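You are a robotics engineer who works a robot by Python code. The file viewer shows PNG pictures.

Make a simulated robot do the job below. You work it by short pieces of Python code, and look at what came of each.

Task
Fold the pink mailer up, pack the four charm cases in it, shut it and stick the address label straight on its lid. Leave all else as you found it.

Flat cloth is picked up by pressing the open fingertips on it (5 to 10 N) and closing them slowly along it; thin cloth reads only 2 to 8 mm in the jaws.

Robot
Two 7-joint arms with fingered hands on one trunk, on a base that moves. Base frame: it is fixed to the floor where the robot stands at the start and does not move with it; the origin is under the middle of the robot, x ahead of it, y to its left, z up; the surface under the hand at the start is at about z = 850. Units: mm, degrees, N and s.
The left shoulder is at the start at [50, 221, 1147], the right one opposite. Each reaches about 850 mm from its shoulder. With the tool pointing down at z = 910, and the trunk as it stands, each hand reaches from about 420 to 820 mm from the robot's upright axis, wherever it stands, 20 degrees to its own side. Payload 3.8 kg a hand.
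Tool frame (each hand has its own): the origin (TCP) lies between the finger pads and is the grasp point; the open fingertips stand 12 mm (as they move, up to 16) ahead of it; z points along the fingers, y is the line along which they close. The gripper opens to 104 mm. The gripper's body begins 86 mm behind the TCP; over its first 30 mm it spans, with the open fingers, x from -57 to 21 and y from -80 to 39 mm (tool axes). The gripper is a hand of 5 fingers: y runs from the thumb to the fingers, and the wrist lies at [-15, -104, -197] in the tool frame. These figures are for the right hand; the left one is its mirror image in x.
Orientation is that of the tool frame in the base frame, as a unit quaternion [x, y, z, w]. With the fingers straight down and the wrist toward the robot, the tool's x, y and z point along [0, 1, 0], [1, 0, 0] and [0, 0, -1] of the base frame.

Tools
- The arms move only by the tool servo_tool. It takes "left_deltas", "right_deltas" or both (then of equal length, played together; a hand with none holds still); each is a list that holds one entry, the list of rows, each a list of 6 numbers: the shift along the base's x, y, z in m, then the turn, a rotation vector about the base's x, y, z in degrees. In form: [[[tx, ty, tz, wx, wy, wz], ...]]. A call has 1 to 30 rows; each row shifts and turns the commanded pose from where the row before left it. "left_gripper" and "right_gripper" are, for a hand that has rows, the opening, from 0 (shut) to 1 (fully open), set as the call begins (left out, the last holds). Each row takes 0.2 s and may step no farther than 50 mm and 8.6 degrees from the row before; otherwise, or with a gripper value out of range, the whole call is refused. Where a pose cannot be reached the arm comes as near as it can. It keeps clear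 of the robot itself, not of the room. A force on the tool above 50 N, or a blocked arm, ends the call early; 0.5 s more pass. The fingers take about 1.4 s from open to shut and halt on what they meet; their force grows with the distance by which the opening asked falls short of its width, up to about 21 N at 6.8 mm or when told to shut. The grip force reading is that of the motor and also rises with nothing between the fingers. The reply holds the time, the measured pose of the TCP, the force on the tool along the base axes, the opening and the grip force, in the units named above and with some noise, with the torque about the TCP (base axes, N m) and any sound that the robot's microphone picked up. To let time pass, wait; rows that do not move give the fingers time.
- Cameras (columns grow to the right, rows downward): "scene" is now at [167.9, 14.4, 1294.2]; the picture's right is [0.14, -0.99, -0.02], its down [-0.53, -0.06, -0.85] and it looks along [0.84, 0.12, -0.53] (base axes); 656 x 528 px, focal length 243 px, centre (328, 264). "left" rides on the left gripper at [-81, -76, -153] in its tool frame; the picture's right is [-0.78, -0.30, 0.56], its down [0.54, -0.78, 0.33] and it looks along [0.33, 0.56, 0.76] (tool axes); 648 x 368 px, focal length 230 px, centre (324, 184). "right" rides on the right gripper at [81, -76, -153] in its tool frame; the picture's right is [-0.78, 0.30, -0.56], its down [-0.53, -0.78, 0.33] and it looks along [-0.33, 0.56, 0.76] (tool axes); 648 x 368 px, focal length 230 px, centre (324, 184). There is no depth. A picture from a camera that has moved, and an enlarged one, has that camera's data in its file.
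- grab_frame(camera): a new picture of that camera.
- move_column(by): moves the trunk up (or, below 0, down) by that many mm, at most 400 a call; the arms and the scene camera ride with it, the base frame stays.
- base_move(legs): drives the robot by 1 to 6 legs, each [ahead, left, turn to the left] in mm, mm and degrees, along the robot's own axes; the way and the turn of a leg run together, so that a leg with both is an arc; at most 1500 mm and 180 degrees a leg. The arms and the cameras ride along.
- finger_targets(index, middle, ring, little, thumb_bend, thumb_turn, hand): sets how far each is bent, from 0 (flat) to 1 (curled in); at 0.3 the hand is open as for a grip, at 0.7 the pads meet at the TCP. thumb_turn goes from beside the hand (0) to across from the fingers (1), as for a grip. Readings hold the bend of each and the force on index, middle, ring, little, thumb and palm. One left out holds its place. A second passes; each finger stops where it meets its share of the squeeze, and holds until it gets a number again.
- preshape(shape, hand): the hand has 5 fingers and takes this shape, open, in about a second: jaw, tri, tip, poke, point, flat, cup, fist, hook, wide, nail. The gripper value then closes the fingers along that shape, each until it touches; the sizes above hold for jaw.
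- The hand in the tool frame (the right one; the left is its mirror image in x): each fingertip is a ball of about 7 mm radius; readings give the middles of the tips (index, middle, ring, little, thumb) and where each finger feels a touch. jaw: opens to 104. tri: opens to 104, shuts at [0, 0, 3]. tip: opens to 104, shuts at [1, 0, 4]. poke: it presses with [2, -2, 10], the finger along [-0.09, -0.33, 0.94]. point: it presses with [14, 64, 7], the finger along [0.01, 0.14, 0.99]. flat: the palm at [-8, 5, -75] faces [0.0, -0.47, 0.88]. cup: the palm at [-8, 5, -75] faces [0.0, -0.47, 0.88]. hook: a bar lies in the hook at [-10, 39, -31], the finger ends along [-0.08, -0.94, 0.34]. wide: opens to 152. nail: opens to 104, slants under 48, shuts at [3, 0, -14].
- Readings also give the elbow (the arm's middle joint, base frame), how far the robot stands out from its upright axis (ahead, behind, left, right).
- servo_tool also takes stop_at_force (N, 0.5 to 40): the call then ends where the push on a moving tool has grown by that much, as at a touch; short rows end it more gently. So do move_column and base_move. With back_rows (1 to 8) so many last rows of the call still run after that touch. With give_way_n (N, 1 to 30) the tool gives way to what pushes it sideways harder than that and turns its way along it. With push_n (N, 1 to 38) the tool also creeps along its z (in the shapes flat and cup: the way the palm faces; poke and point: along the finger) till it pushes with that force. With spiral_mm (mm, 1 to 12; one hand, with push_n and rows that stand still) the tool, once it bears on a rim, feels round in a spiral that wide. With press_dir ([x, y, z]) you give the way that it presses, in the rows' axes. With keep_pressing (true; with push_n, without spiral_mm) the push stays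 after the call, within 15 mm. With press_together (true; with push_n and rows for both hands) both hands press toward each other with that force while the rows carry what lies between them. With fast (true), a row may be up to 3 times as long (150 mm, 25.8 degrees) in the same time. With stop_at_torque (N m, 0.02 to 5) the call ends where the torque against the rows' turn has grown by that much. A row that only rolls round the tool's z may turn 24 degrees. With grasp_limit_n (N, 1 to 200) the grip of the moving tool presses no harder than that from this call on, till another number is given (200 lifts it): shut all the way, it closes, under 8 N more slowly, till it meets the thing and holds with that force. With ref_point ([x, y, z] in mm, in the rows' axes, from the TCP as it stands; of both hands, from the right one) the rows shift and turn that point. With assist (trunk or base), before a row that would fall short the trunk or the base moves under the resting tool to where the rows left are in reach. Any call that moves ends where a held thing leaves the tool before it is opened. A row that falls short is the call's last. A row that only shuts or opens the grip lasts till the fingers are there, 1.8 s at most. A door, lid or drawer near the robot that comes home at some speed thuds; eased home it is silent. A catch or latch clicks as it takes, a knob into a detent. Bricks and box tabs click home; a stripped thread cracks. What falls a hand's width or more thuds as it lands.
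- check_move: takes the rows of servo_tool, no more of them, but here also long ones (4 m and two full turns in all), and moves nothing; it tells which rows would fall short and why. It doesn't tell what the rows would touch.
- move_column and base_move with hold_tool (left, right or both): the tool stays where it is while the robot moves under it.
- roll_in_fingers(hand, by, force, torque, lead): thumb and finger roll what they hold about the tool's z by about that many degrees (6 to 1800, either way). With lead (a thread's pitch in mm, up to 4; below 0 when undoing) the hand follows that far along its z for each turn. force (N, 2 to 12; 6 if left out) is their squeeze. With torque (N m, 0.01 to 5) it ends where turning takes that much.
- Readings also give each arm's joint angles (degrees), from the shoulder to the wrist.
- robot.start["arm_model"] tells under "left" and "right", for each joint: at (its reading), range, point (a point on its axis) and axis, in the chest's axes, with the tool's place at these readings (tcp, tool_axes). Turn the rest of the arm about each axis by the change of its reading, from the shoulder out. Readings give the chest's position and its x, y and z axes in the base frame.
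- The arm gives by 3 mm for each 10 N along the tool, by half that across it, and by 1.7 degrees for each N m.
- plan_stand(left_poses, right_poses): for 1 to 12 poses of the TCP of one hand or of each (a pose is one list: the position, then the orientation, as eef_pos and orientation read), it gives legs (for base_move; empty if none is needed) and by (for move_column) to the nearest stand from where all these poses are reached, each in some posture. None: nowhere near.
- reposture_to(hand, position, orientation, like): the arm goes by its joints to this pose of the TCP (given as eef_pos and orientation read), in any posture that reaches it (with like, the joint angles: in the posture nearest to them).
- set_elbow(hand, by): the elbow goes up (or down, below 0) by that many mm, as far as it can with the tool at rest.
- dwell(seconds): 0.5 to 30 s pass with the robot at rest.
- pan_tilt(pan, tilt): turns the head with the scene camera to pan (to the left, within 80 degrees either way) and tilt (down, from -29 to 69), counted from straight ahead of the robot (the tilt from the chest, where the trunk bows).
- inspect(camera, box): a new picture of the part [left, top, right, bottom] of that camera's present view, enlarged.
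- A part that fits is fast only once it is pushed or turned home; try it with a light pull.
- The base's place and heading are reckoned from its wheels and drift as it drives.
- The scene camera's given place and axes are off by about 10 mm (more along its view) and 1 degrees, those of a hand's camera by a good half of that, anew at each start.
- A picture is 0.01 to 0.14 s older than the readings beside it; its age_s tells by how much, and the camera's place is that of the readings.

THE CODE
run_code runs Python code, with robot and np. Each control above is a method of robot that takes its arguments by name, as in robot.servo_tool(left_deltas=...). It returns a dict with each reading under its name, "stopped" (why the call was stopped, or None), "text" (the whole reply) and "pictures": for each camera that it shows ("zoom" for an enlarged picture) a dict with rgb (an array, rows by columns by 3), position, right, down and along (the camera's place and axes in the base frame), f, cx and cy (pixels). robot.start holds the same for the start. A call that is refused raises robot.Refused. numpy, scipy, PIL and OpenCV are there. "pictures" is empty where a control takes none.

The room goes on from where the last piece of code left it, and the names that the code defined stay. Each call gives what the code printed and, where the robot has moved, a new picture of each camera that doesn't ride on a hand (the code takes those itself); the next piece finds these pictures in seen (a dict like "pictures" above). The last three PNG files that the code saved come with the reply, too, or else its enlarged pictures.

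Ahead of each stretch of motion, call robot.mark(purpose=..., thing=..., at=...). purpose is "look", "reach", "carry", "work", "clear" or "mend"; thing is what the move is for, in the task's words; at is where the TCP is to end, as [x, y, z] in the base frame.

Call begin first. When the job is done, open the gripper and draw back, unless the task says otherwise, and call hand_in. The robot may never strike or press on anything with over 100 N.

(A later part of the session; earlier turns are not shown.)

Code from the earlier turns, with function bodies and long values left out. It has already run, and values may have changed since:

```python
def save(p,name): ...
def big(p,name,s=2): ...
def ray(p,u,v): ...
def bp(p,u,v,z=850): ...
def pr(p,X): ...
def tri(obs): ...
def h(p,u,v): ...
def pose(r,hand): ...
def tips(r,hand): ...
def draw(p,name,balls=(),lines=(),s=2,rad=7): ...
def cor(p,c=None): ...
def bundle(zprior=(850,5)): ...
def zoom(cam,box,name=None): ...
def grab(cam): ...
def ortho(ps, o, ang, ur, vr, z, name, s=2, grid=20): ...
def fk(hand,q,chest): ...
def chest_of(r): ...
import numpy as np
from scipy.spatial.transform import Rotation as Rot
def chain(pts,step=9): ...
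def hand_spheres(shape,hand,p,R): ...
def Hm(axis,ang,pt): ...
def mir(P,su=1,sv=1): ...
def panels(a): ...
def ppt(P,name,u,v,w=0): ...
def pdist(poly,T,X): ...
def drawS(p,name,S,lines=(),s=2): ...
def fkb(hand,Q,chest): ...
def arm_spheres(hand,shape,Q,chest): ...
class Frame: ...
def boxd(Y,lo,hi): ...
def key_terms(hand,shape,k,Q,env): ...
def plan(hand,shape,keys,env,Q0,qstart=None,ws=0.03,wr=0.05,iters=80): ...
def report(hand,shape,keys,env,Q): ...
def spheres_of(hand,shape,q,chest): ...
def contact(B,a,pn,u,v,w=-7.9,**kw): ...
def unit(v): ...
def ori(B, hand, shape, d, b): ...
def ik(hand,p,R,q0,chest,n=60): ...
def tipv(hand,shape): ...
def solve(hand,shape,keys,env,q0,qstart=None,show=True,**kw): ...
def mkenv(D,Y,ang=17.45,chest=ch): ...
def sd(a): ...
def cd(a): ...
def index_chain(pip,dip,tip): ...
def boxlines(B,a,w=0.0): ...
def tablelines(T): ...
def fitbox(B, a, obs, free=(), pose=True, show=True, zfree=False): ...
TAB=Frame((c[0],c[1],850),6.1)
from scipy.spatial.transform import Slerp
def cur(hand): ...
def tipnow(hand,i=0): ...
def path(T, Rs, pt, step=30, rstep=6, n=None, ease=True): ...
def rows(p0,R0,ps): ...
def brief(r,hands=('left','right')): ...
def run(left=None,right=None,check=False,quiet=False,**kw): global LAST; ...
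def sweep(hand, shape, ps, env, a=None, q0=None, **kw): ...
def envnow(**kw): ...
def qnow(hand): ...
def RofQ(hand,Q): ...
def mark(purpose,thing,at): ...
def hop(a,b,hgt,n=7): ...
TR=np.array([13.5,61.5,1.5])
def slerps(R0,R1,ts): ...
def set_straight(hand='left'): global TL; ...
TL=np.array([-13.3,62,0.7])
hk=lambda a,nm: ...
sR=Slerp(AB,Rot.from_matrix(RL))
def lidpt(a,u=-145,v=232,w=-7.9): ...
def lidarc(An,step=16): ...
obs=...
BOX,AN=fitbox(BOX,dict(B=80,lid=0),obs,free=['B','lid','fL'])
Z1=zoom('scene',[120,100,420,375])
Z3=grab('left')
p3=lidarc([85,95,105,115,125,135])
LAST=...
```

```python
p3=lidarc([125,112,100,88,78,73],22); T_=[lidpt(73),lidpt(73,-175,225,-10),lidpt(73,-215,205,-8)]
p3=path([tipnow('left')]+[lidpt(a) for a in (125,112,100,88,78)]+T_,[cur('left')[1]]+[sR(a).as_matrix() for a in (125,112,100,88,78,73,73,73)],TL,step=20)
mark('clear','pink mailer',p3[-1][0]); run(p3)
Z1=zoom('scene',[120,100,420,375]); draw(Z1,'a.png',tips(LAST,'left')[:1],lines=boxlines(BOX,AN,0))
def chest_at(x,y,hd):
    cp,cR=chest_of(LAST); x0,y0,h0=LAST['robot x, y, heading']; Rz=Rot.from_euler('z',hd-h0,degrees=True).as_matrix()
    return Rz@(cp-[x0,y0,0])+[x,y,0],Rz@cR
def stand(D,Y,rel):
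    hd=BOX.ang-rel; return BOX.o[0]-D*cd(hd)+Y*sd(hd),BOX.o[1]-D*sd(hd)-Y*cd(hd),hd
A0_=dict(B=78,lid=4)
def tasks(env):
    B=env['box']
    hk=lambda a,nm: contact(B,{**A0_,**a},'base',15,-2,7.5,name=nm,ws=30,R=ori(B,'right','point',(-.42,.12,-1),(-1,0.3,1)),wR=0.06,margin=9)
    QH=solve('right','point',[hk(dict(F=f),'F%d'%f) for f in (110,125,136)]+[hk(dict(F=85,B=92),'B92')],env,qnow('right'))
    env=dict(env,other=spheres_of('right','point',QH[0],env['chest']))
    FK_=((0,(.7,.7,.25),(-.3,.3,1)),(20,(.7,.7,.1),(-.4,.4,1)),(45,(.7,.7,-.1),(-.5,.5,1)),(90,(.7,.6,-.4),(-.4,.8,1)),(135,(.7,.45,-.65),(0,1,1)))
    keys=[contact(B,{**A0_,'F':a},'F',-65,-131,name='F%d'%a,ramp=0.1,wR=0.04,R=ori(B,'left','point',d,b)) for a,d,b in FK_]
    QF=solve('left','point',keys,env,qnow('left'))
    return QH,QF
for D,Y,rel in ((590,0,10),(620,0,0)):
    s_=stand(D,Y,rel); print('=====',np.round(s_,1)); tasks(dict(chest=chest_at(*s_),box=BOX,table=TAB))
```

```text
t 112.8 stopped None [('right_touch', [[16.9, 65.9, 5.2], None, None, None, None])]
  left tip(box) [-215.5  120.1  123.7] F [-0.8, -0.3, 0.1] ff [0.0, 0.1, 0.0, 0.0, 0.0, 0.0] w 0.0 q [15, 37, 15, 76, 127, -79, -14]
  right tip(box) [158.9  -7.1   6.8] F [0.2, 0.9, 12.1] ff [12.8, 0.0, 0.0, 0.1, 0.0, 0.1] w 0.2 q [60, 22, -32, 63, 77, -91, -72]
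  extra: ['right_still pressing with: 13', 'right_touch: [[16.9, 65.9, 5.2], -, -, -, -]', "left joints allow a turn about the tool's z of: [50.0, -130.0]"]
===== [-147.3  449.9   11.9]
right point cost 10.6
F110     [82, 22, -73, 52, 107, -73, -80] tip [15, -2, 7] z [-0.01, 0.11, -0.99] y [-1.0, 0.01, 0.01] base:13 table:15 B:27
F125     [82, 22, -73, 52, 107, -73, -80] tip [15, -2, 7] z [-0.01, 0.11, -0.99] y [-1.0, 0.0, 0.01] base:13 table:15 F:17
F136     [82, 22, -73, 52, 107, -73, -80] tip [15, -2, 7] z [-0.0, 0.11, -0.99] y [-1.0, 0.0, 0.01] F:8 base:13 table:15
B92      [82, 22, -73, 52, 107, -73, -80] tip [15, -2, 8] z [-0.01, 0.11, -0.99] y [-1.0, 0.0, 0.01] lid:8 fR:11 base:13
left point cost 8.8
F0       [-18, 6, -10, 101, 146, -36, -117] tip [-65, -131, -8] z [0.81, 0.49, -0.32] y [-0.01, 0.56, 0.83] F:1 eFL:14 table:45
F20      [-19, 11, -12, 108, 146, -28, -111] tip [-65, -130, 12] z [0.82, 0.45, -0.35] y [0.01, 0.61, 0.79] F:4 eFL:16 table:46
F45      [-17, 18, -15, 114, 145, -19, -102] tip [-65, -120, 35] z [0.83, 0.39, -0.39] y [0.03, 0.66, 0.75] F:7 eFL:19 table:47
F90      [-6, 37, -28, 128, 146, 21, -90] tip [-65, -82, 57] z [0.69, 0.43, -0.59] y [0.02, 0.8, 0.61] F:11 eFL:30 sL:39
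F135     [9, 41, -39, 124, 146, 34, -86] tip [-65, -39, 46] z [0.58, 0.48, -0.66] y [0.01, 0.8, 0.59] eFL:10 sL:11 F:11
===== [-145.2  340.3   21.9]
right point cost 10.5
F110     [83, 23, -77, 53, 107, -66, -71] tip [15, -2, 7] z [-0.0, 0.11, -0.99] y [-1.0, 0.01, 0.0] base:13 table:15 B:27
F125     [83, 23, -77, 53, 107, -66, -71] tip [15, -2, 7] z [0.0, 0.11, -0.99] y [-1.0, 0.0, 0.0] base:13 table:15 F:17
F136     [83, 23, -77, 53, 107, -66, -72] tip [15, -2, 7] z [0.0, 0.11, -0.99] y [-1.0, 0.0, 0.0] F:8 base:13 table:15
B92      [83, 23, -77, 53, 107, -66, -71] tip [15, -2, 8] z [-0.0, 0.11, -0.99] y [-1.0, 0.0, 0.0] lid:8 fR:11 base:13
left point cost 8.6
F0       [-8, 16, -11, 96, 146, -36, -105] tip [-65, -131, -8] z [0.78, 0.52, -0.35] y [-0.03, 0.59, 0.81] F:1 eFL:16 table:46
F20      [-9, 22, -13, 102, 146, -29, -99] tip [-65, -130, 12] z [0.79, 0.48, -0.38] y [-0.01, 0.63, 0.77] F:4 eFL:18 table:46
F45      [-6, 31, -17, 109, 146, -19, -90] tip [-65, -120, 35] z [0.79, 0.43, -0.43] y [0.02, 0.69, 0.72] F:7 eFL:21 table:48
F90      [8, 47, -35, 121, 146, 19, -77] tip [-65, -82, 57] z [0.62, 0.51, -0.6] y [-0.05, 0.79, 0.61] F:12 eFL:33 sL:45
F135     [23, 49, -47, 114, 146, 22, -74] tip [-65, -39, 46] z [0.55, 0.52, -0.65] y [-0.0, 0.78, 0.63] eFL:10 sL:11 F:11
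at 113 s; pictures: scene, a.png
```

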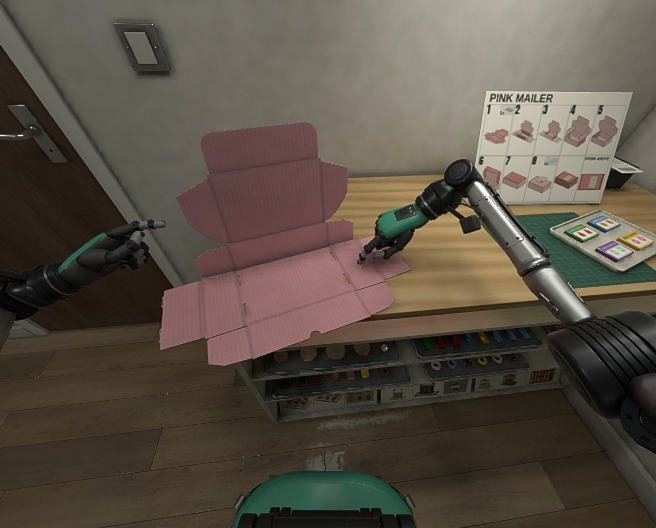

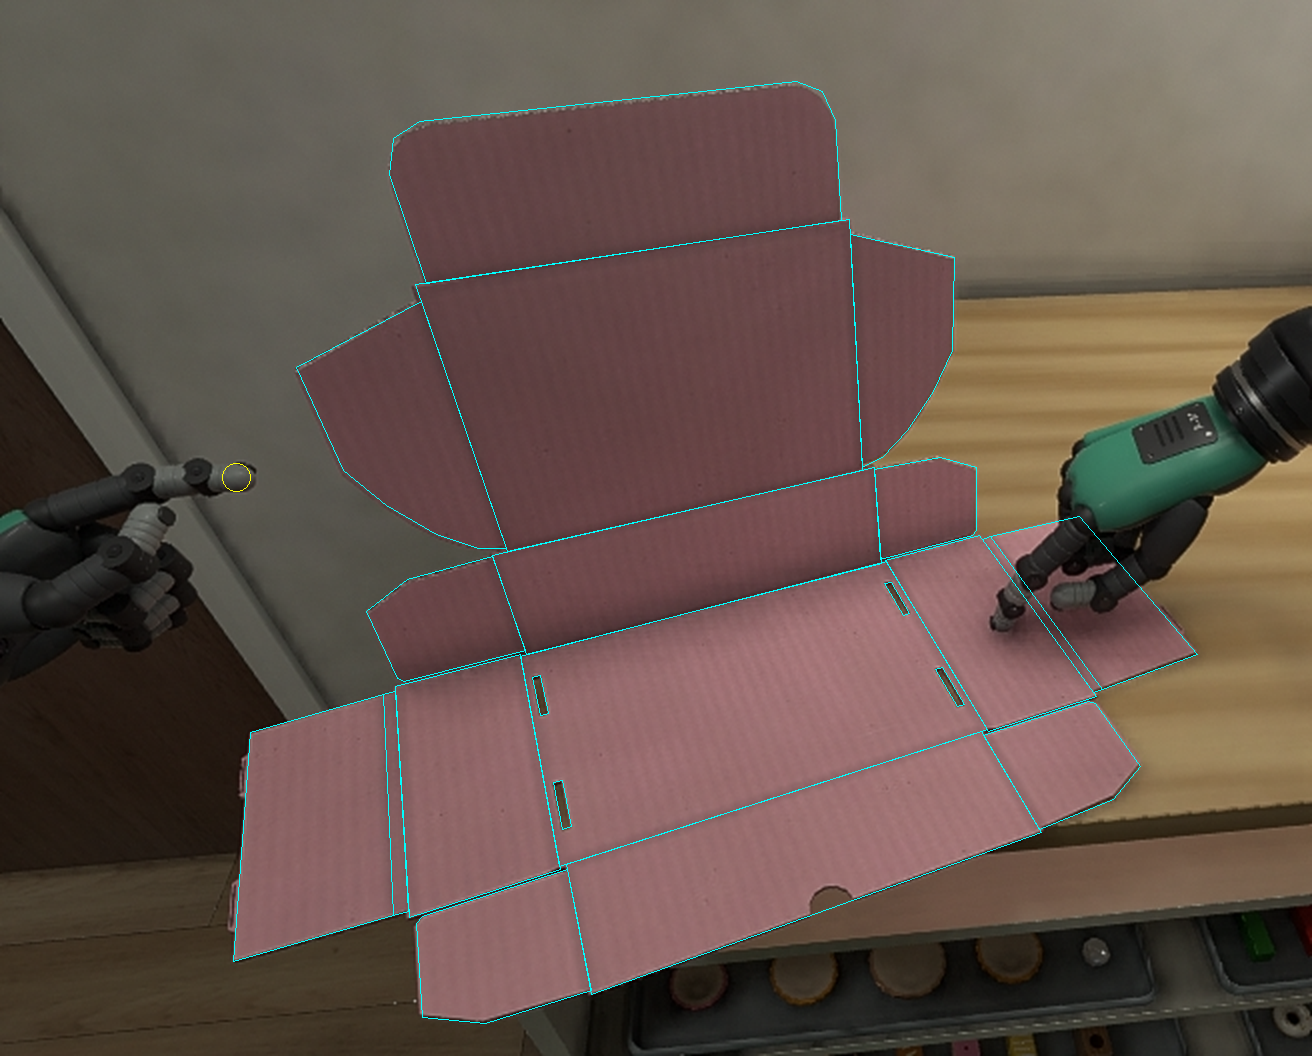

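```python
def t_hold(env,u=15,v=-2,show=True):
    B=env['box']
    hk=lambda a,nm: contact(B,{**A0_,**a},'base',u,v,7.5,name=nm,ws=30,R=ori(B,'right','point',(-.42,.12,-1),(-1,0.3,1)),wR=0.06,margin=9)
    return solve('right','point',[hk(dict(F=f),'F%d'%f) for f in (125,136)]+[hk(dict(F=85,B=90),'B90')],env,qnow('right'),show=show)
FK_=((0,(.7,.7,.25),(-.3,.3,1)),(20,(.7,.7,.1),(-.4,.4,1)),(45,(.7,.7,-.1),(-.5,.5,1)),(90,(.7,.6,-.4),(-.4,.8,1)),(135,(.7,.45,-.65),(0,1,1)))
def t_front(env,q):
    B=env['box']
    return solve('left','point',[contact(B,{**A0_,'F':a,'eBL':82},'F',-65,-131,name='F%d'%a,ramp=0.1,wR=0.04,R=ori(B,'left','point',d,b)) for a,d,b in FK_],env,q)
EB=((0,(1,-.1,-.6),(0,1,.5)),(30,(1,-.1,-.6),(0,1,.5)),(60,(1,0,-.6),(0,1,.5)),(90,(1,.2,-.7),(0,1,.7)),(115,(.8,.5,-.8),(0,1,.8)),(135,(.7,.6,-.8),(0,1,1)))
def t_earB(env,q,A):
    B=env['box']
    return solve('left','point',[contact(B,{**A,'B':b,'eBL':a},'eBL',-170,100,name='e%d'%a,ramp=0.1,wR=0.04,R=ori(B,'left','point',d,bb)) for (a,d,bb),b in zip(EB,(82,90,88,82,78,76))],env,q)
EF=((0,(.6,.7,-.6),(-.3,.5,1)),(30,(.7,.6,-.6),(-.1,.5,1)),(60,(.8,.4,-.6),(0,.5,1)),(90,(1,.1,-.7),(0.3,.5,1)),(115,(1,-.1,-.8),(0.5,.5,1)),(135,(.9,-.3,-.9),(0.7,.5,1)))
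def t_earF(env,q,A):
    B=env['box']
    return solve('left','point',[contact(B,{**A,'F':b,'eFL':a},'eFL',-170,-100,name='e%d'%a,ramp=0.1,wR=0.04,R=ori(B,'left','point',d,bb)) for (a,d,bb),b in zip(EF,(85,91,90,85,82,80))],env,q)
SD=((0,0,(.5,.85,.25),(0,0,1)),(25,0,(.6,.8,.1),(-.3,0,1)),(55,0,(.7,.7,-.1),(-.3,.3,1)),(90,0,(.8,.5,-.3),(0,.3,1)),(96,45,(.7,.4,-.6),(0.5,.3,1)),(94,90,(.45,.3,-.85),(1,.3,1)),(92,120,(.3,.25,-1),(1,.3,1)))
def t_side(env,q,A):
    B=env['box']
    return solve('left','point',[contact(B,{**A,'sL':s,'iL':i,'i1L':min(i,90),'eFL':90,'eBL':90},'iL',-243,-25,name='s%d i%d'%(s,i),ramp=0.1,wR=0.04,R=ori(B,'left','point',d,bb)) for s,i,d,bb in SD],env,q)
for chs in (chest_of(LAST),chest_at(*stand(570,20,12))):
    print('======')
    env=dict(chest=chs,box=BOX,table=TAB); QH=t_hold(env); env['other']=spheres_of('right','point',QH[0],chs)
    Q=t_earB(env,qnow('left'),A0_); Q=t_front(env,Q[-1]); A1_={**A0_,'F':82,'eBL':82}; Q=t_earF(env,Q[-1],A1_); Q=t_side(env,Q[0],A1_)
```

```text
======
right point cost 6.6
F125     [78, 17, -70, 61, 101, -77, -75] tip [15, -2, 7] z [-0.0, 0.06, -1.0] y [-1.0, 0.03, 0.0] base:13 table:15 F:18
F136     [78, 17, -70, 61, 101, -77, -75] tip [15, -2, 7] z [0.0, 0.06, -1.0] y [-1.0, 0.03, 0.0] F:9 base:13 table:15
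B90      [78, 17, -70, 61, 101, -77, -75] tip [15, -2, 8] z [-0.0, 0.06, -1.0] y [-1.0, 0.03, 0.0] lid:9 fR:12 base:13
left point cost 5.4
e0       [14, 53, -1, 89, 108, -70, -6] tip [-170, 85, 25] z [0.59, -0.5, -0.63] y [0.63, 0.78, -0.03] eBL:-0 iL:10 sL:19
e30      [0, 50, 11, 105, 96, -68, -1] tip [-166, 52, 26] z [0.56, -0.42, -0.72] y [0.6, 0.8, 0.0] eBL:6 iL:10 sL:18
e60      [-9, 45, 16, 116, 88, -61, 5] tip [-148, 29, 28] z [0.6, -0.32, -0.73] y [0.53, 0.84, 0.07] iL:10 eBL:10 sL:20
e90      [-13, 42, 13, 127, 71, -51, 15] tip [-120, 21, 34] z [0.6, -0.16, -0.78] y [0.44, 0.89, 0.15] eBL:12 iL:17 tL:19
e115     [-12, 42, 4, 133, 44, -47, 35] tip [-95, 25, 37] z [0.55, 0.0, -0.83] y [0.34, 0.91, 0.23] eBL:13 sL:25 tL:25
e135     [-7, 43, -5, 134, 28, -47, 45] tip [-77, 35, 36] z [0.52, 0.1, -0.85] y [0.3, 0.91, 0.29] eBL:14 sL:25 table:27
left point cost 9.1
F0       [-15, 36, -43, 102, 43, 59, -7] tip [-65, -131, -8] z [0.8, 0.56, -0.21] y [-0.07, 0.44, 0.9] F:3 eFL:18 chest:32
F20      [-11, 47, -49, 111, 55, 57, -14] tip [-65, -130, 12] z [0.81, 0.51, -0.28] y [0.0, 0.48, 0.88] F:6 eFL:19 chest:25
F45      [-10, 56, -51, 123, 72, 53, -28] tip [-65, -120, 35] z [0.77, 0.5, -0.4] y [0.07, 0.55, 0.83] F:7 eFL:22 chest:25
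F90      [-9, 59, -47, 136, 102, 52, -49] tip [-65, -82, 57] z [0.68, 0.5, -0.54] y [0.04, 0.71, 0.7] F:11 eFL:28 chest:33
F135     [8, 58, -58, 136, 122, 64, -65] tip [-65, -39, 46] z [0.51, 0.56, -0.66] y [0.05, 0.74, 0.67] eFL:10 F:11 sL:12
left point cost 24.0
e0       [42, 96, -102, 136, 89, 50, -13] tip [-170, -84, 25] z [0.67, 0.31, -0.68] y [0.29, 0.73, 0.62] eFL:8 sL:19 iL:24
e30      [52, 105, -93, 136, 87, 19, -8] tip [-166, -52, 26] z [0.51, 0.16, -0.84] y [0.58, 0.66, 0.48] iL:9 eFL:11 sL:18
e60      [44, 99, -78, 127, 52, 15, 25] tip [-148, -28, 26] z [0.51, 0.13, -0.85] y [0.69, 0.52, 0.5] iL:10 tL:13 eFL:13
e90      [42, 91, -71, 118, 15, 21, 62] tip [-120, -19, 31] z [0.57, 0.03, -0.82] y [0.74, 0.42, 0.53] iL:10 tL:13 eFL:14
e115     [42, 85, -66, 113, -6, 26, 84] tip [-95, -23, 33] z [0.59, -0.09, -0.81] y [0.77, 0.37, 0.52] sL:10 tL:10 iL:11
e135     [42, 80, -64, 110, -18, 31, 96] tip [-77, -33, 34] z [0.57, -0.17, -0.81] y [0.81, 0.31, 0.5] sL:10 eFL:11 table:12
left point cost 29.9
s0 i0    [-25, 55, -27, 101, 61, 68, -16] tip [-243, -25, -8] z [0.5, 0.82, -0.29] y [0.06, 0.31, 0.95] iL:2 tL:44 sL:51
s25 i0   [-33, 64, -19, 113, 67, 66, -13] tip [-234, -25, 47] z [0.59, 0.75, -0.3] y [0.0, 0.36, 0.93] iL:6 tL:44 sL:51
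s55 i0   [-42, 72, -7, 125, 73, 59, -12] tip [-195, -25, 100] z [0.7, 0.64, -0.33] y [0.03, 0.43, 0.9] iL:10 tL:43 sL:47
s90 i0   [-46, 78, 7, 132, 77, 40, -12] tip [-124, -25, 127] z [0.75, 0.47, -0.46] y [0.26, 0.44, 0.86] iL:13 tL:34 sL:37
s96 i45  [-50, 89, 23, 131, 79, 19, -7] tip [-69, -25, 111] z [0.68, 0.26, -0.69] y [0.58, 0.39, 0.72] iL:12 tL:12 eFL:13
s94 i90  [-51, 101, 46, 131, 78, -28, 13] tip [-53, -25, 73] z [0.19, 0.03, -0.98] y [0.88, 0.43, 0.19] iL:10 tL:10 eFL:11
s92 i120 [-51, 118, 53, 125, 86, -53, 29] tip [-59, -25, 48] z [-0.18, -0.13, -0.97] y [0.81, 0.54, -0.22] iL:9 tL:9 sL:12
======
right point cost 6.6
F125     [71, 16, -50, 55, 85, -84, -75] tip [15, -2, 7] z [0.0, 0.06, -1.0] y [-1.0, 0.03, 0.0] base:13 table:15 F:18
F136     [71, 16, -50, 55, 85, -84, -75] tip [15, -2, 7] z [0.0, 0.06, -1.0] y [-1.0, 0.03, 0.0] F:9 base:13 table:15
B90      [71, 16, -50, 55, 85, -84, -75] tip [15, -2, 8] z [-0.0, 0.06, -1.0] y [-1.0, 0.03, 0.0] lid:9 fR:12 base:13
left point cost 7.6
e0       [53, 52, -45, 69, 116, -65, -10] tip [-170, 85, 25] z [0.6, -0.45, -0.66] y [0.56, 0.83, -0.06] eBL:-2 iL:10 sL:19
e30      [38, 51, -27, 83, 105, -66, -5] tip [-166, 52, 26] z [0.58, -0.42, -0.7] y [0.57, 0.82, -0.02] eBL:6 iL:10 sL:18
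e60      [25, 51, -18, 96, 97, -58, 1] tip [-148, 29, 28] z [0.61, -0.33, -0.72] y [0.51, 0.86, 0.04] eBL:10 iL:10 sL:20
e90      [19, 49, -15, 107, 81, -50, 12] tip [-120, 21, 34] z [0.6, -0.18, -0.78] y [0.44, 0.89, 0.13] eBL:12 iL:18 tL:20
e115     [19, 47, -19, 114, 59, -45, 26] tip [-95, 25, 37] z [0.56, -0.03, -0.83] y [0.36, 0.91, 0.22] eBL:13 sL:24 tL:25
e135     [21, 44, -24, 115, 46, -44, 34] tip [-77, 35, 36] z [0.53, 0.07, -0.85] y [0.33, 0.91, 0.27] eBL:14 sL:25 table:27
left point cost 6.1
F0       [6, 43, -61, 103, 65, 55, -13] tip [-65, -131, -8] z [0.75, 0.6, -0.29] y [-0.1, 0.53, 0.84] F:2 eFL:20 table:46
F20      [8, 49, -63, 112, 77, 53, -20] tip [-65, -130, 12] z [0.75, 0.56, -0.35] y [-0.09, 0.61, 0.79] F:5 eFL:22 table:47
F45      [17, 57, -70, 124, 97, 51, -30] tip [-65, -120, 35] z [0.74, 0.5, -0.45] y [-0.06, 0.71, 0.7] F:7 eFL:25 table:49
F90      [36, 64, -79, 131, 124, 49, -40] tip [-65, -82, 57] z [0.71, 0.42, -0.57] y [0.0, 0.8, 0.59] F:11 eFL:30 sL:39
F135     [56, 64, -91, 129, 144, 48, -48] tip [-65, -39, 46] z [0.63, 0.37, -0.69] y [0.06, 0.86, 0.51] eFL:10 F:11 sL:12
left point cost 8.9
e0       [20, 90, -60, 136, 126, 31, -39] tip [-170, -84, 25] z [0.53, 0.31, -0.79] y [0.26, 0.82, 0.5] eFL:9 sL:19 tL:24
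e30      [18, 87, -51, 129, 127, 20, -44] tip [-166, -52, 26] z [0.5, 0.3, -0.81] y [0.38, 0.77, 0.52] iL:10 eFL:13 sL:18
e60      [17, 75, -32, 113, 121, -20, -40] tip [-148, -28, 26] z [0.52, 0.04, -0.85] y [0.63, 0.66, 0.41] iL:11 eFL:13 tL:17
e90      [22, 60, -27, 103, 113, -40, -42] tip [-120, -19, 31] z [0.53, -0.05, -0.85] y [0.73, 0.54, 0.42] eFL:13 iL:15 tL:18
e115     [30, 51, -27, 96, 108, -55, -43] tip [-95, -23, 33] z [0.49, -0.14, -0.86] y [0.81, 0.42, 0.4] eFL:12 tL:19 sL:19
e135     [35, 47, -29, 93, 105, -62, -42] tip [-77, -33, 34] z [0.44, -0.21, -0.87] y [0.87, 0.34, 0.36] eFL:11 eBL:15 sL:22
left point cost 14.4
s0 i0    [-2, 52, -35, 90, 52, 56, -3] tip [-243, -25, -8] z [0.51, 0.8, -0.3] y [0.06, 0.31, 0.95] iL:2 tL:44 sL:51
s25 i0   [-4, 62, -33, 102, 58, 51, 2] tip [-234, -25, 47] z [0.62, 0.72, -0.31] y [0.04, 0.37, 0.93] iL:6 tL:44 sL:51
s55 i0   [-1, 73, -32, 113, 65, 41, 5] tip [-195, -25, 100] z [0.71, 0.58, -0.39] y [0.12, 0.45, 0.88] iL:10 tL:44 sL:51
s90 i0   [15, 75, -37, 120, 65, 20, 6] tip [-124, -25, 127] z [0.7, 0.44, -0.56] y [0.36, 0.46, 0.81] iL:13 tL:39 sL:43
s96 i45  [33, 69, -39, 124, 63, -22, 5] tip [-69, -25, 111] z [0.44, 0.3, -0.84] y [0.7, 0.48, 0.54] iL:13 tL:24 eFL:26
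s94 i90  [50, 57, -47, 121, 60, -55, 4] tip [-53, -25, 73] z [0.1, 0.19, -0.98] y [0.85, 0.49, 0.18] iL:10 tL:11 sL:13
s92 i120 [66, 44, -56, 112, 58, -84, 9] tip [-59, -25, 48] z [-0.26, 0.02, -0.97] y [0.81, 0.56, -0.2] iL:9 tL:10 eFL:14
at 113 s; pictures: none, as the robot has not moved
```

```python
s_=stand(590,0,10); x0,y0,h0=LAST['robot x, y, heading']
def ride(hand,shape,s_,A,dz=0,B=None):
    x0,y0,h0=LAST['robot x, y, heading']; worst={}
    for f in np.linspace(0,1,9):
        c_=chest_at(x0+(s_[0]-x0)*f,y0+(s_[1]-y0)*f,h0+(s_[2]-h0)*f); c_=(c_[0]+[0,0,dz],c_[1])
        _,_,clr,tp=key_terms(hand,shape,dict(P=panels(A)),qnow(hand)[None],dict(chest=c_,box=B or BOX,table=TAB))
        for k,v in clr.items(): worst[k]=min(worst.get(k,1e9),round(float(v)))
    print(hand,sorted(worst.items(),key=lambda x:x[1])[:4],'tip end',BOX.l(tp[0]))
ride('right','point',s_,A0_,dz=30); ride('left','point',s_,A0_)
def leg_to(x,y,hd):
    x0,y0,h0=LAST['robot x, y, heading']; dh=hd-h0; a=np.radians(h0+dh/2); d=np.array([x-x0,y-y0]); k=1 if abs(dh)<1e-3 else np.radians(dh/2)/np.sin(np.radians(dh/2))
    return [float(k*(d[0]*np.cos(a)+d[1]*np.sin(a))),float(k*(-d[0]*np.sin(a)+d[1]*np.cos(a))),float(dh)]
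p0,R0_=cur('right'); mark('clear','pink mailer',p0+[0,0,35]); run(right=path([p0,p0+[0,0,35]],[R0_]*2,np.zeros(3),step=14))
mark('reach','pink mailer',BOX.w((15,-2,40)))
LAST=robot.base_move(legs=[leg_to(*s_)]); brief(LAST); print(LAST['robot x, y, heading'],s_)
Z1=zoom('scene',[170,110,490,370]); draw(Z1,'a.png',lines=boxlines(BOX,A0_,0.85)+tablelines(TAB))
```

```text
right [('base', 29), ('sR', 29), ('tR', 37), ('iR', 41)] tip end [ 69.4 -34.1  36.5]
left [('fL', 49), ('iL', 63), ('eBL', 79), ('tL', 102)] tip end [-322.6   12.4  123.1]
t 114.0 stopped None []
  left tip(box) [-214.3  122.1  123.3] F [0.3, 0.0, -0.1] ff [0.0, 0.0, 0.1, 0.0, 0.0, 0.0] w 0.0 q [15, 37, 15, 76, 127, -79, -13]
  right tip(box) [159.1  -7.2  32.5] F [0.3, 0.4, 0.4] ff [0.0, 0.0, 0.0, 0.0, 0.0, 0.0] w 96.0 q [62, 23, -32, 66, 77, -93, -69]
  extra: ["right joints allow a turn about the tool's z of: [150.0, -40.0]"]
t 115.6 stopped None []
  left tip(box) [-327.5   12.9  124.7] F [-0.5, -0.8, -0.3] ff [0.0, 0.0, 0.0, 0.1, 0.0, 0.0] w 0.0 q [15, 37, 15, 76, 127, -79, -14]
  right tip(box) [ 65.4 -31.9  32.9] F [-0.2, -0.6, 0.5] ff [0.0, 0.1, 0.1, 0.1, 0.0, 0.0] w 96.0 q [62, 23, -32, 66, 77, -93, -69]
[-145.2, 452.6, 12.3] (np.float64(-147.27472254606818), np.float64(449.9176936739617), np.float64(11.925895711508513))
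at 116 s; pictures: scene, a.png
```

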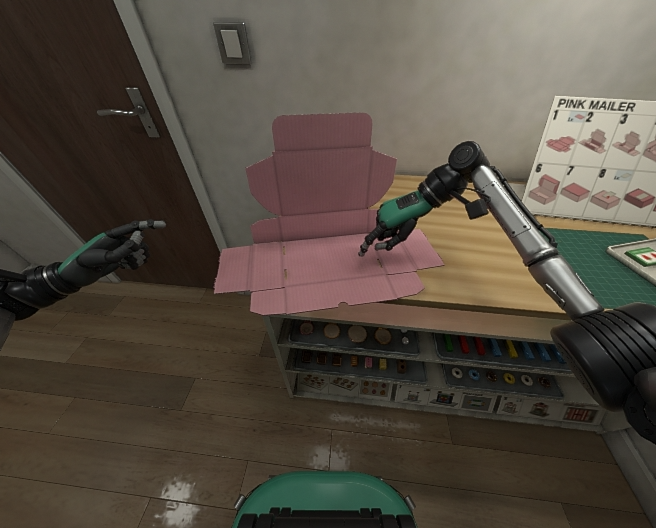

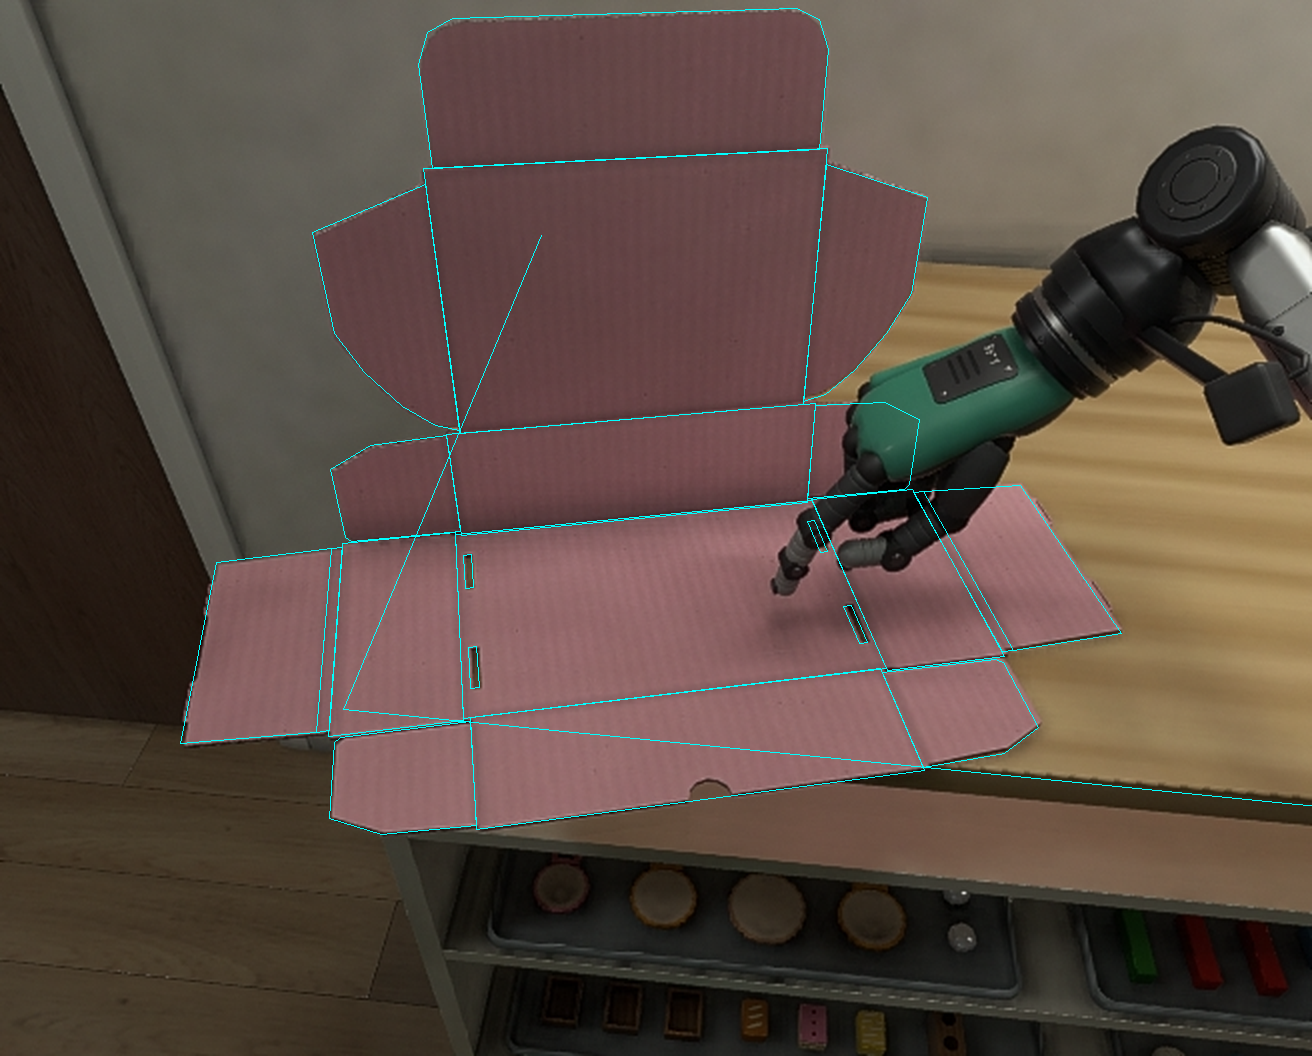

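```python
env=envnow(); QH=t_hold(env); RH=RofQ('right',QH)[0]; env['other']=spheres_of('right','point',QH[0],env['chest'])
keys=[contact(BOX,{**A0_,'F':a},'F',-62,-130,name='F%d'%a,ramp=0.1,wR=0.04,R=ori(BOX,'left','point',d,b)) for a,d,b in FK_]
QF=solve('left','point',keys,env,qnow('left'),qstart=qnow('left')); RF=RofQ('left',QF)
T=[tipnow('left'),BOX.w((-260,-130,70)),BOX.w((-150,-195,12)),BOX.w((-92,-168,-15)),BOX.w((-62,-130,-14))]
pL=path(T,slerps(cur('left')[1],RF[0],[0,.45,.85,1,1]),TL,step=[32,30,22,14])
pR=path([tipnow('right'),BOX.w((22,-6,26)),BOX.w((15,-2,11))],slerps(cur('right')[1],RH,[0,.9,1]),TR,n=12)
sweep('left','point',pL,env,A0_,touch=('F',)); sweep('right','point',pR,envnow(),A0_,touch=('base',))
sF=Slerp([a for a,_,_ in FK_],Rot.from_matrix(RF))
def fpt(a,u=-62,v=-130,w=-7.9): return BOX.w(ppt(panels(dict(F=a)),'F',u,v,w))
An=[0,10,20,30,45,60,75,90,105,120,135]
p2=path([T[-1]]+[fpt(a) for a in An],[RF[0]]+[sF(a).as_matrix() for a in An],TL,step=7)
run(pL,pR,check=True); run(pL+p2,check=True)
```

```text
right point cost 6.5
F125     [74, 18, -53, 50, 89, -82, -77] tip [15, -2, 7] z [-0.0, 0.06, -1.0] y [-1.0, 0.03, 0.0] base:13 table:15 F:18
F136     [74, 18, -53, 50, 89, -82, -77] tip [15, -2, 7] z [0.0, 0.06, -1.0] y [-1.0, 0.03, 0.0] F:9 base:13 table:15
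B90      [74, 18, -53, 50, 89, -82, -77] tip [15, -2, 8] z [-0.0, 0.06, -1.0] y [-1.0, 0.03, 0.0] lid:9 fR:12 base:13
left point cost 24.1
F0       [-13, 3, -5, 95, 129, -48, -79] tip [-62, -130, -8] z [0.97, 0.17, -0.17] y [-0.01, 0.75, 0.66] F:3 eFL:10 table:41
F20      [-17, 11, -11, 107, 134, -32, -90] tip [-62, -129, 12] z [0.9, 0.31, -0.32] y [0.02, 0.69, 0.72] F:4 eFL:14 table:43
F45      [-15, 22, -15, 114, 137, -19, -88] tip [-62, -119, 34] z [0.86, 0.31, -0.4] y [0.07, 0.7, 0.71] F:6 eFL:17 table:45
F90      [0, 44, -34, 127, 142, 21, -78] tip [-62, -82, 56] z [0.72, 0.38, -0.59] y [0.06, 0.8, 0.59] F:10 eFL:30 sL:36
F135     [24, 51, -55, 124, 146, 39, -73] tip [-62, -40, 45] z [0.58, 0.44, -0.68] y [0.06, 0.81, 0.58] eFL:10 F:11 sL:11
left sweep 19 [('-ikerr', (-0.0, 18)), ('F', (8.5, 18)), ('eFL', (14.5, 18)), ('table', (41.3, 18)), ('base', (50.0, 18)), ('sL', (65.6, 18))] q end [-10, 15, -16, 94, 150, -41, -93]
right sweep 12 [('-ikerr', (-0.0, 11)), ('base', (17.4, 11)), ('table', (19.1, 11)), ('B', (26.6, 11)), ('lid', (28.2, 11)), ('fR', (36.3, 11))] q end [73, 18, -52, 51, 88, -83, -76]
rows 19 max step {'left': (np.float64(32.8), np.float64(2.6)), 'right': (np.float64(8.2), np.float64(0.7))}
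['every row is in reach']
rows 41 max step {'left': (np.float64(32.8), np.float64(4.6))}
['every row is in reach']
at 116 s; pictures: scene
```

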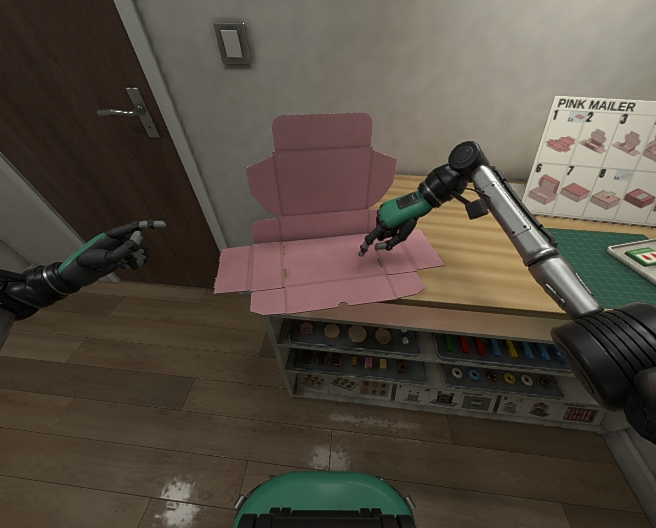

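```python
def press(hand,n,rows_=5):
    global LAST
    LAST=robot.servo_tool(**{hand+'_deltas':[[[0.]*6]*rows_]},push_n=n,press_dir=[0,0,-1],keep_pressing=True); brief(LAST,[hand])
mark('reach','pink mailer',pL[-1][0]); run(pL,pR)
press('right',16)
def farc(An,step=7): return path([tipnow('left')]+[fpt(a) for a in An],[cur('left')[1]]+[sF(min(a,135)).as_matrix() for a in An],TL,step=step)
p2=farc([0,10,20,30,45],6); mark('work','pink mailer',p2[-1][0]); run(p2); print(LAST['left_fingertips'][0])
Z1=zoom('scene',[200,180,460,350]); draw(Z1,'a.png',tips(LAST,'left')[:1],lines=boxlines(BOX,{**A0_,'F':45},0.85))
Z3=grab('left'); draw(Z3,'b.png',tips(LAST,'left')[:1],lines=boxlines(BOX,{**A0_,'F':45},0))
```

```text
t 120.4 stopped None []
  left tip(box) [ -62.8 -129.6  -14.3] F [-1.0, -1.1, -0.3] ff [0.0, 0.1, 0.0, 0.1, 0.0, 0.0] w 0.0 q [-12, 5, -7, 94, 133, -47, -82]
  right tip(box) [12.5 -0.6 13.9] F [0.2, -0.5, 0.7] ff [0.0, 0.1, 0.0, 0.0, 0.0, 0.1] w 96.0 q [68, 12, -36, 51, 74, -90, -77]
  extra: ["left joints allow a turn about the tool's z of: [130.0, -80.0]", "right joints allow a turn about the tool's z of: [200.0, -20.0]"]
t 121.8 stopped None [('right_touch', [[17.1, 66.6, 5.6], None, None, None, None])]
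  right tip(box) [ 9.7 -0.8  6.4] F [3.1, -3.8, 14.4] ff [14.9, 0.1, 0.1, 0.1, 0.0, 0.1] w 0.1 q [68, 12, -36, 48, 75, -89, -79]
  extra: ['left_mean force: [-0.03, 0.03, -0.01]', 'right_mean force: [1.66, -3.19, 9.39]', 'right_still pressing with: 16', 'right_touch: [[17.1, 66.6, 5.6], -, -, -, -]', "right joints allow a turn about the tool's z of: [200.0, -20.0]"]
t 124.2 stopped None [('left_touch', [[-11.0, 68.1, -3.0], None, None, None, None]), ('right_touch', [[17.3, 68.4, 4.5], None, None, None, None])]
  left tip(box) [ -61.7 -122.1   32.6] F [-1.8, 0.1, -5.2] ff [5.1, 0.0, 0.0, 0.0, 0.1, 0.0] w 96.1 q [-17, 16, -12, 114, 123, -23, -78]
  right tip(box) [9.4 0.4 8.1] F [2.8, -2.4, 15.6] ff [15.9, 0.0, 0.1, 0.1, 0.0, 0.0] w 96.1 q [68, 12, -36, 49, 75, -88, -79]
  extra: ['left_touch: [[-11.0, 68.1, -3.0], -, -, -, -]', 'right_still pressing with: 16', 'right_touch: [[17.3, 68.4, 4.5], -, -, -, -]', "left joints allow a turn about the tool's z of: [340.0, -70.0]"]
[-14.5, 60.4, 0.2]
at 124 s; pictures: scene, a.png, b.png
```

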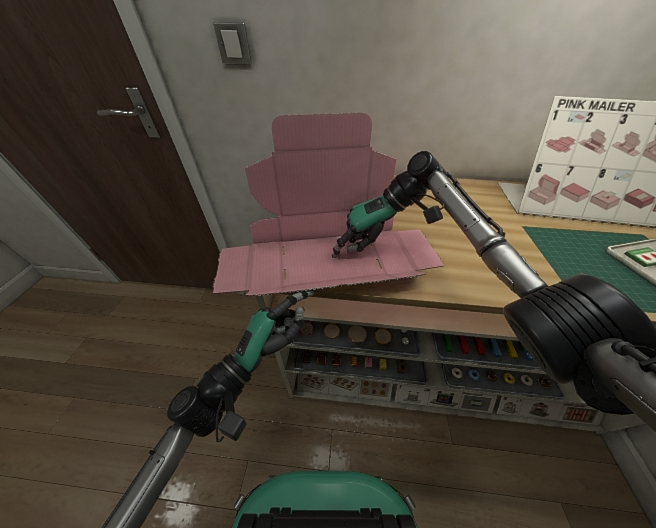

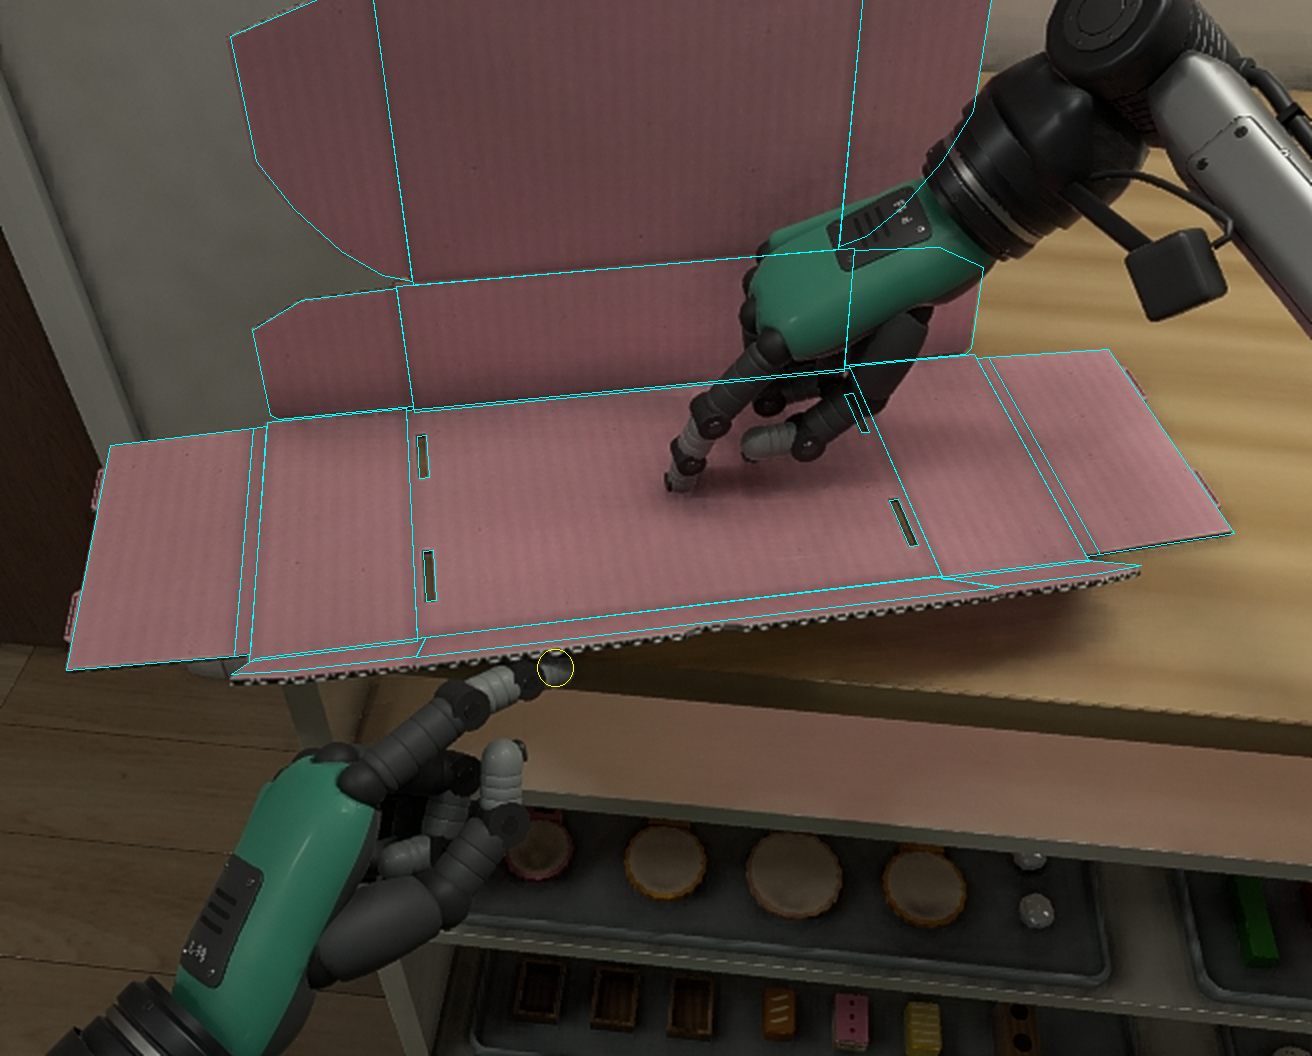

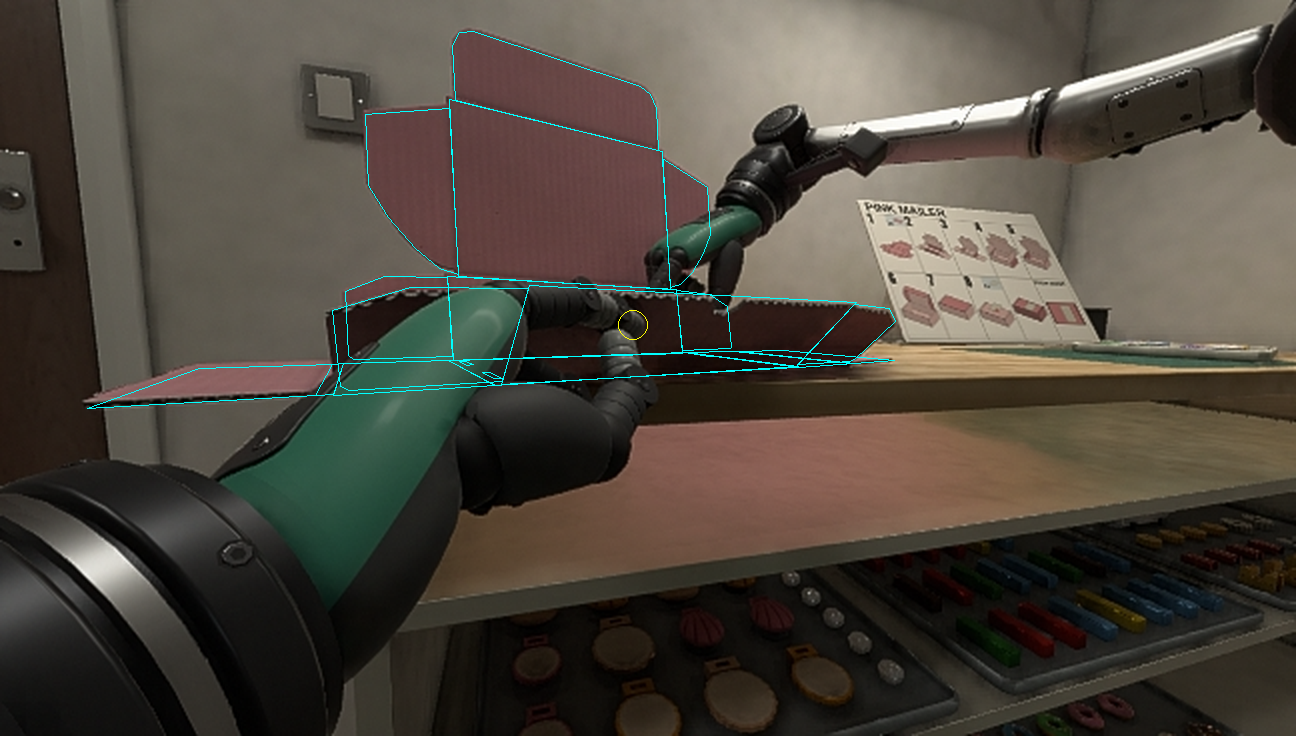

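```python
p2=farc([60,75,90,105,120,132],7); run(p2); print(LAST['left_fingertips'][0])
Z1=zoom('scene',[200,180,460,350]); draw(Z1,'a.png',tips(LAST,'left')[:1],lines=boxlines(BOX,{**A0_,'F':132},0))
Z3=grab('right'); draw(Z3,'b.png',tips(LAST,'left')[:1],lines=boxlines(BOX,{**A0_,'F':132},0))
```

```text
t 127.8 stopped None [('left_touch', [[-9.7, 71.5, 4.2], None, None, None, None]), ('right_touch', [[16.8, 66.8, 5.6], None, None, None, None])]
  left tip(box) [-60.  -44.3  54.6] F [-2.4, -1.6, 1.0] ff [4.5, 0.0, 0.0, 0.0, 0.0, 0.0] w 0.1 q [16, 47, -46, 124, 148, 35, -80]
  right tip(box) [8.1 1.1 6.8] F [2.9, 0.8, 15.1] ff [15.0, 0.1, 0.0, 0.0, 0.0, 0.0] w 0.0 q [68, 12, -36, 49, 75, -88, -79]
  extra: ['left_touch: [[-9.7, 71.5, 4.2], -, -, -, -]', 'right_still pressing with: 16', 'right_touch: [[16.8, 66.8, 5.6], -, -, -, -]', "left joints allow a turn about the tool's z of: [320.0, -120.0]"]
[-14.2, 64.6, -1.2]
at 128 s; pictures: scene, a.png, b.png
```

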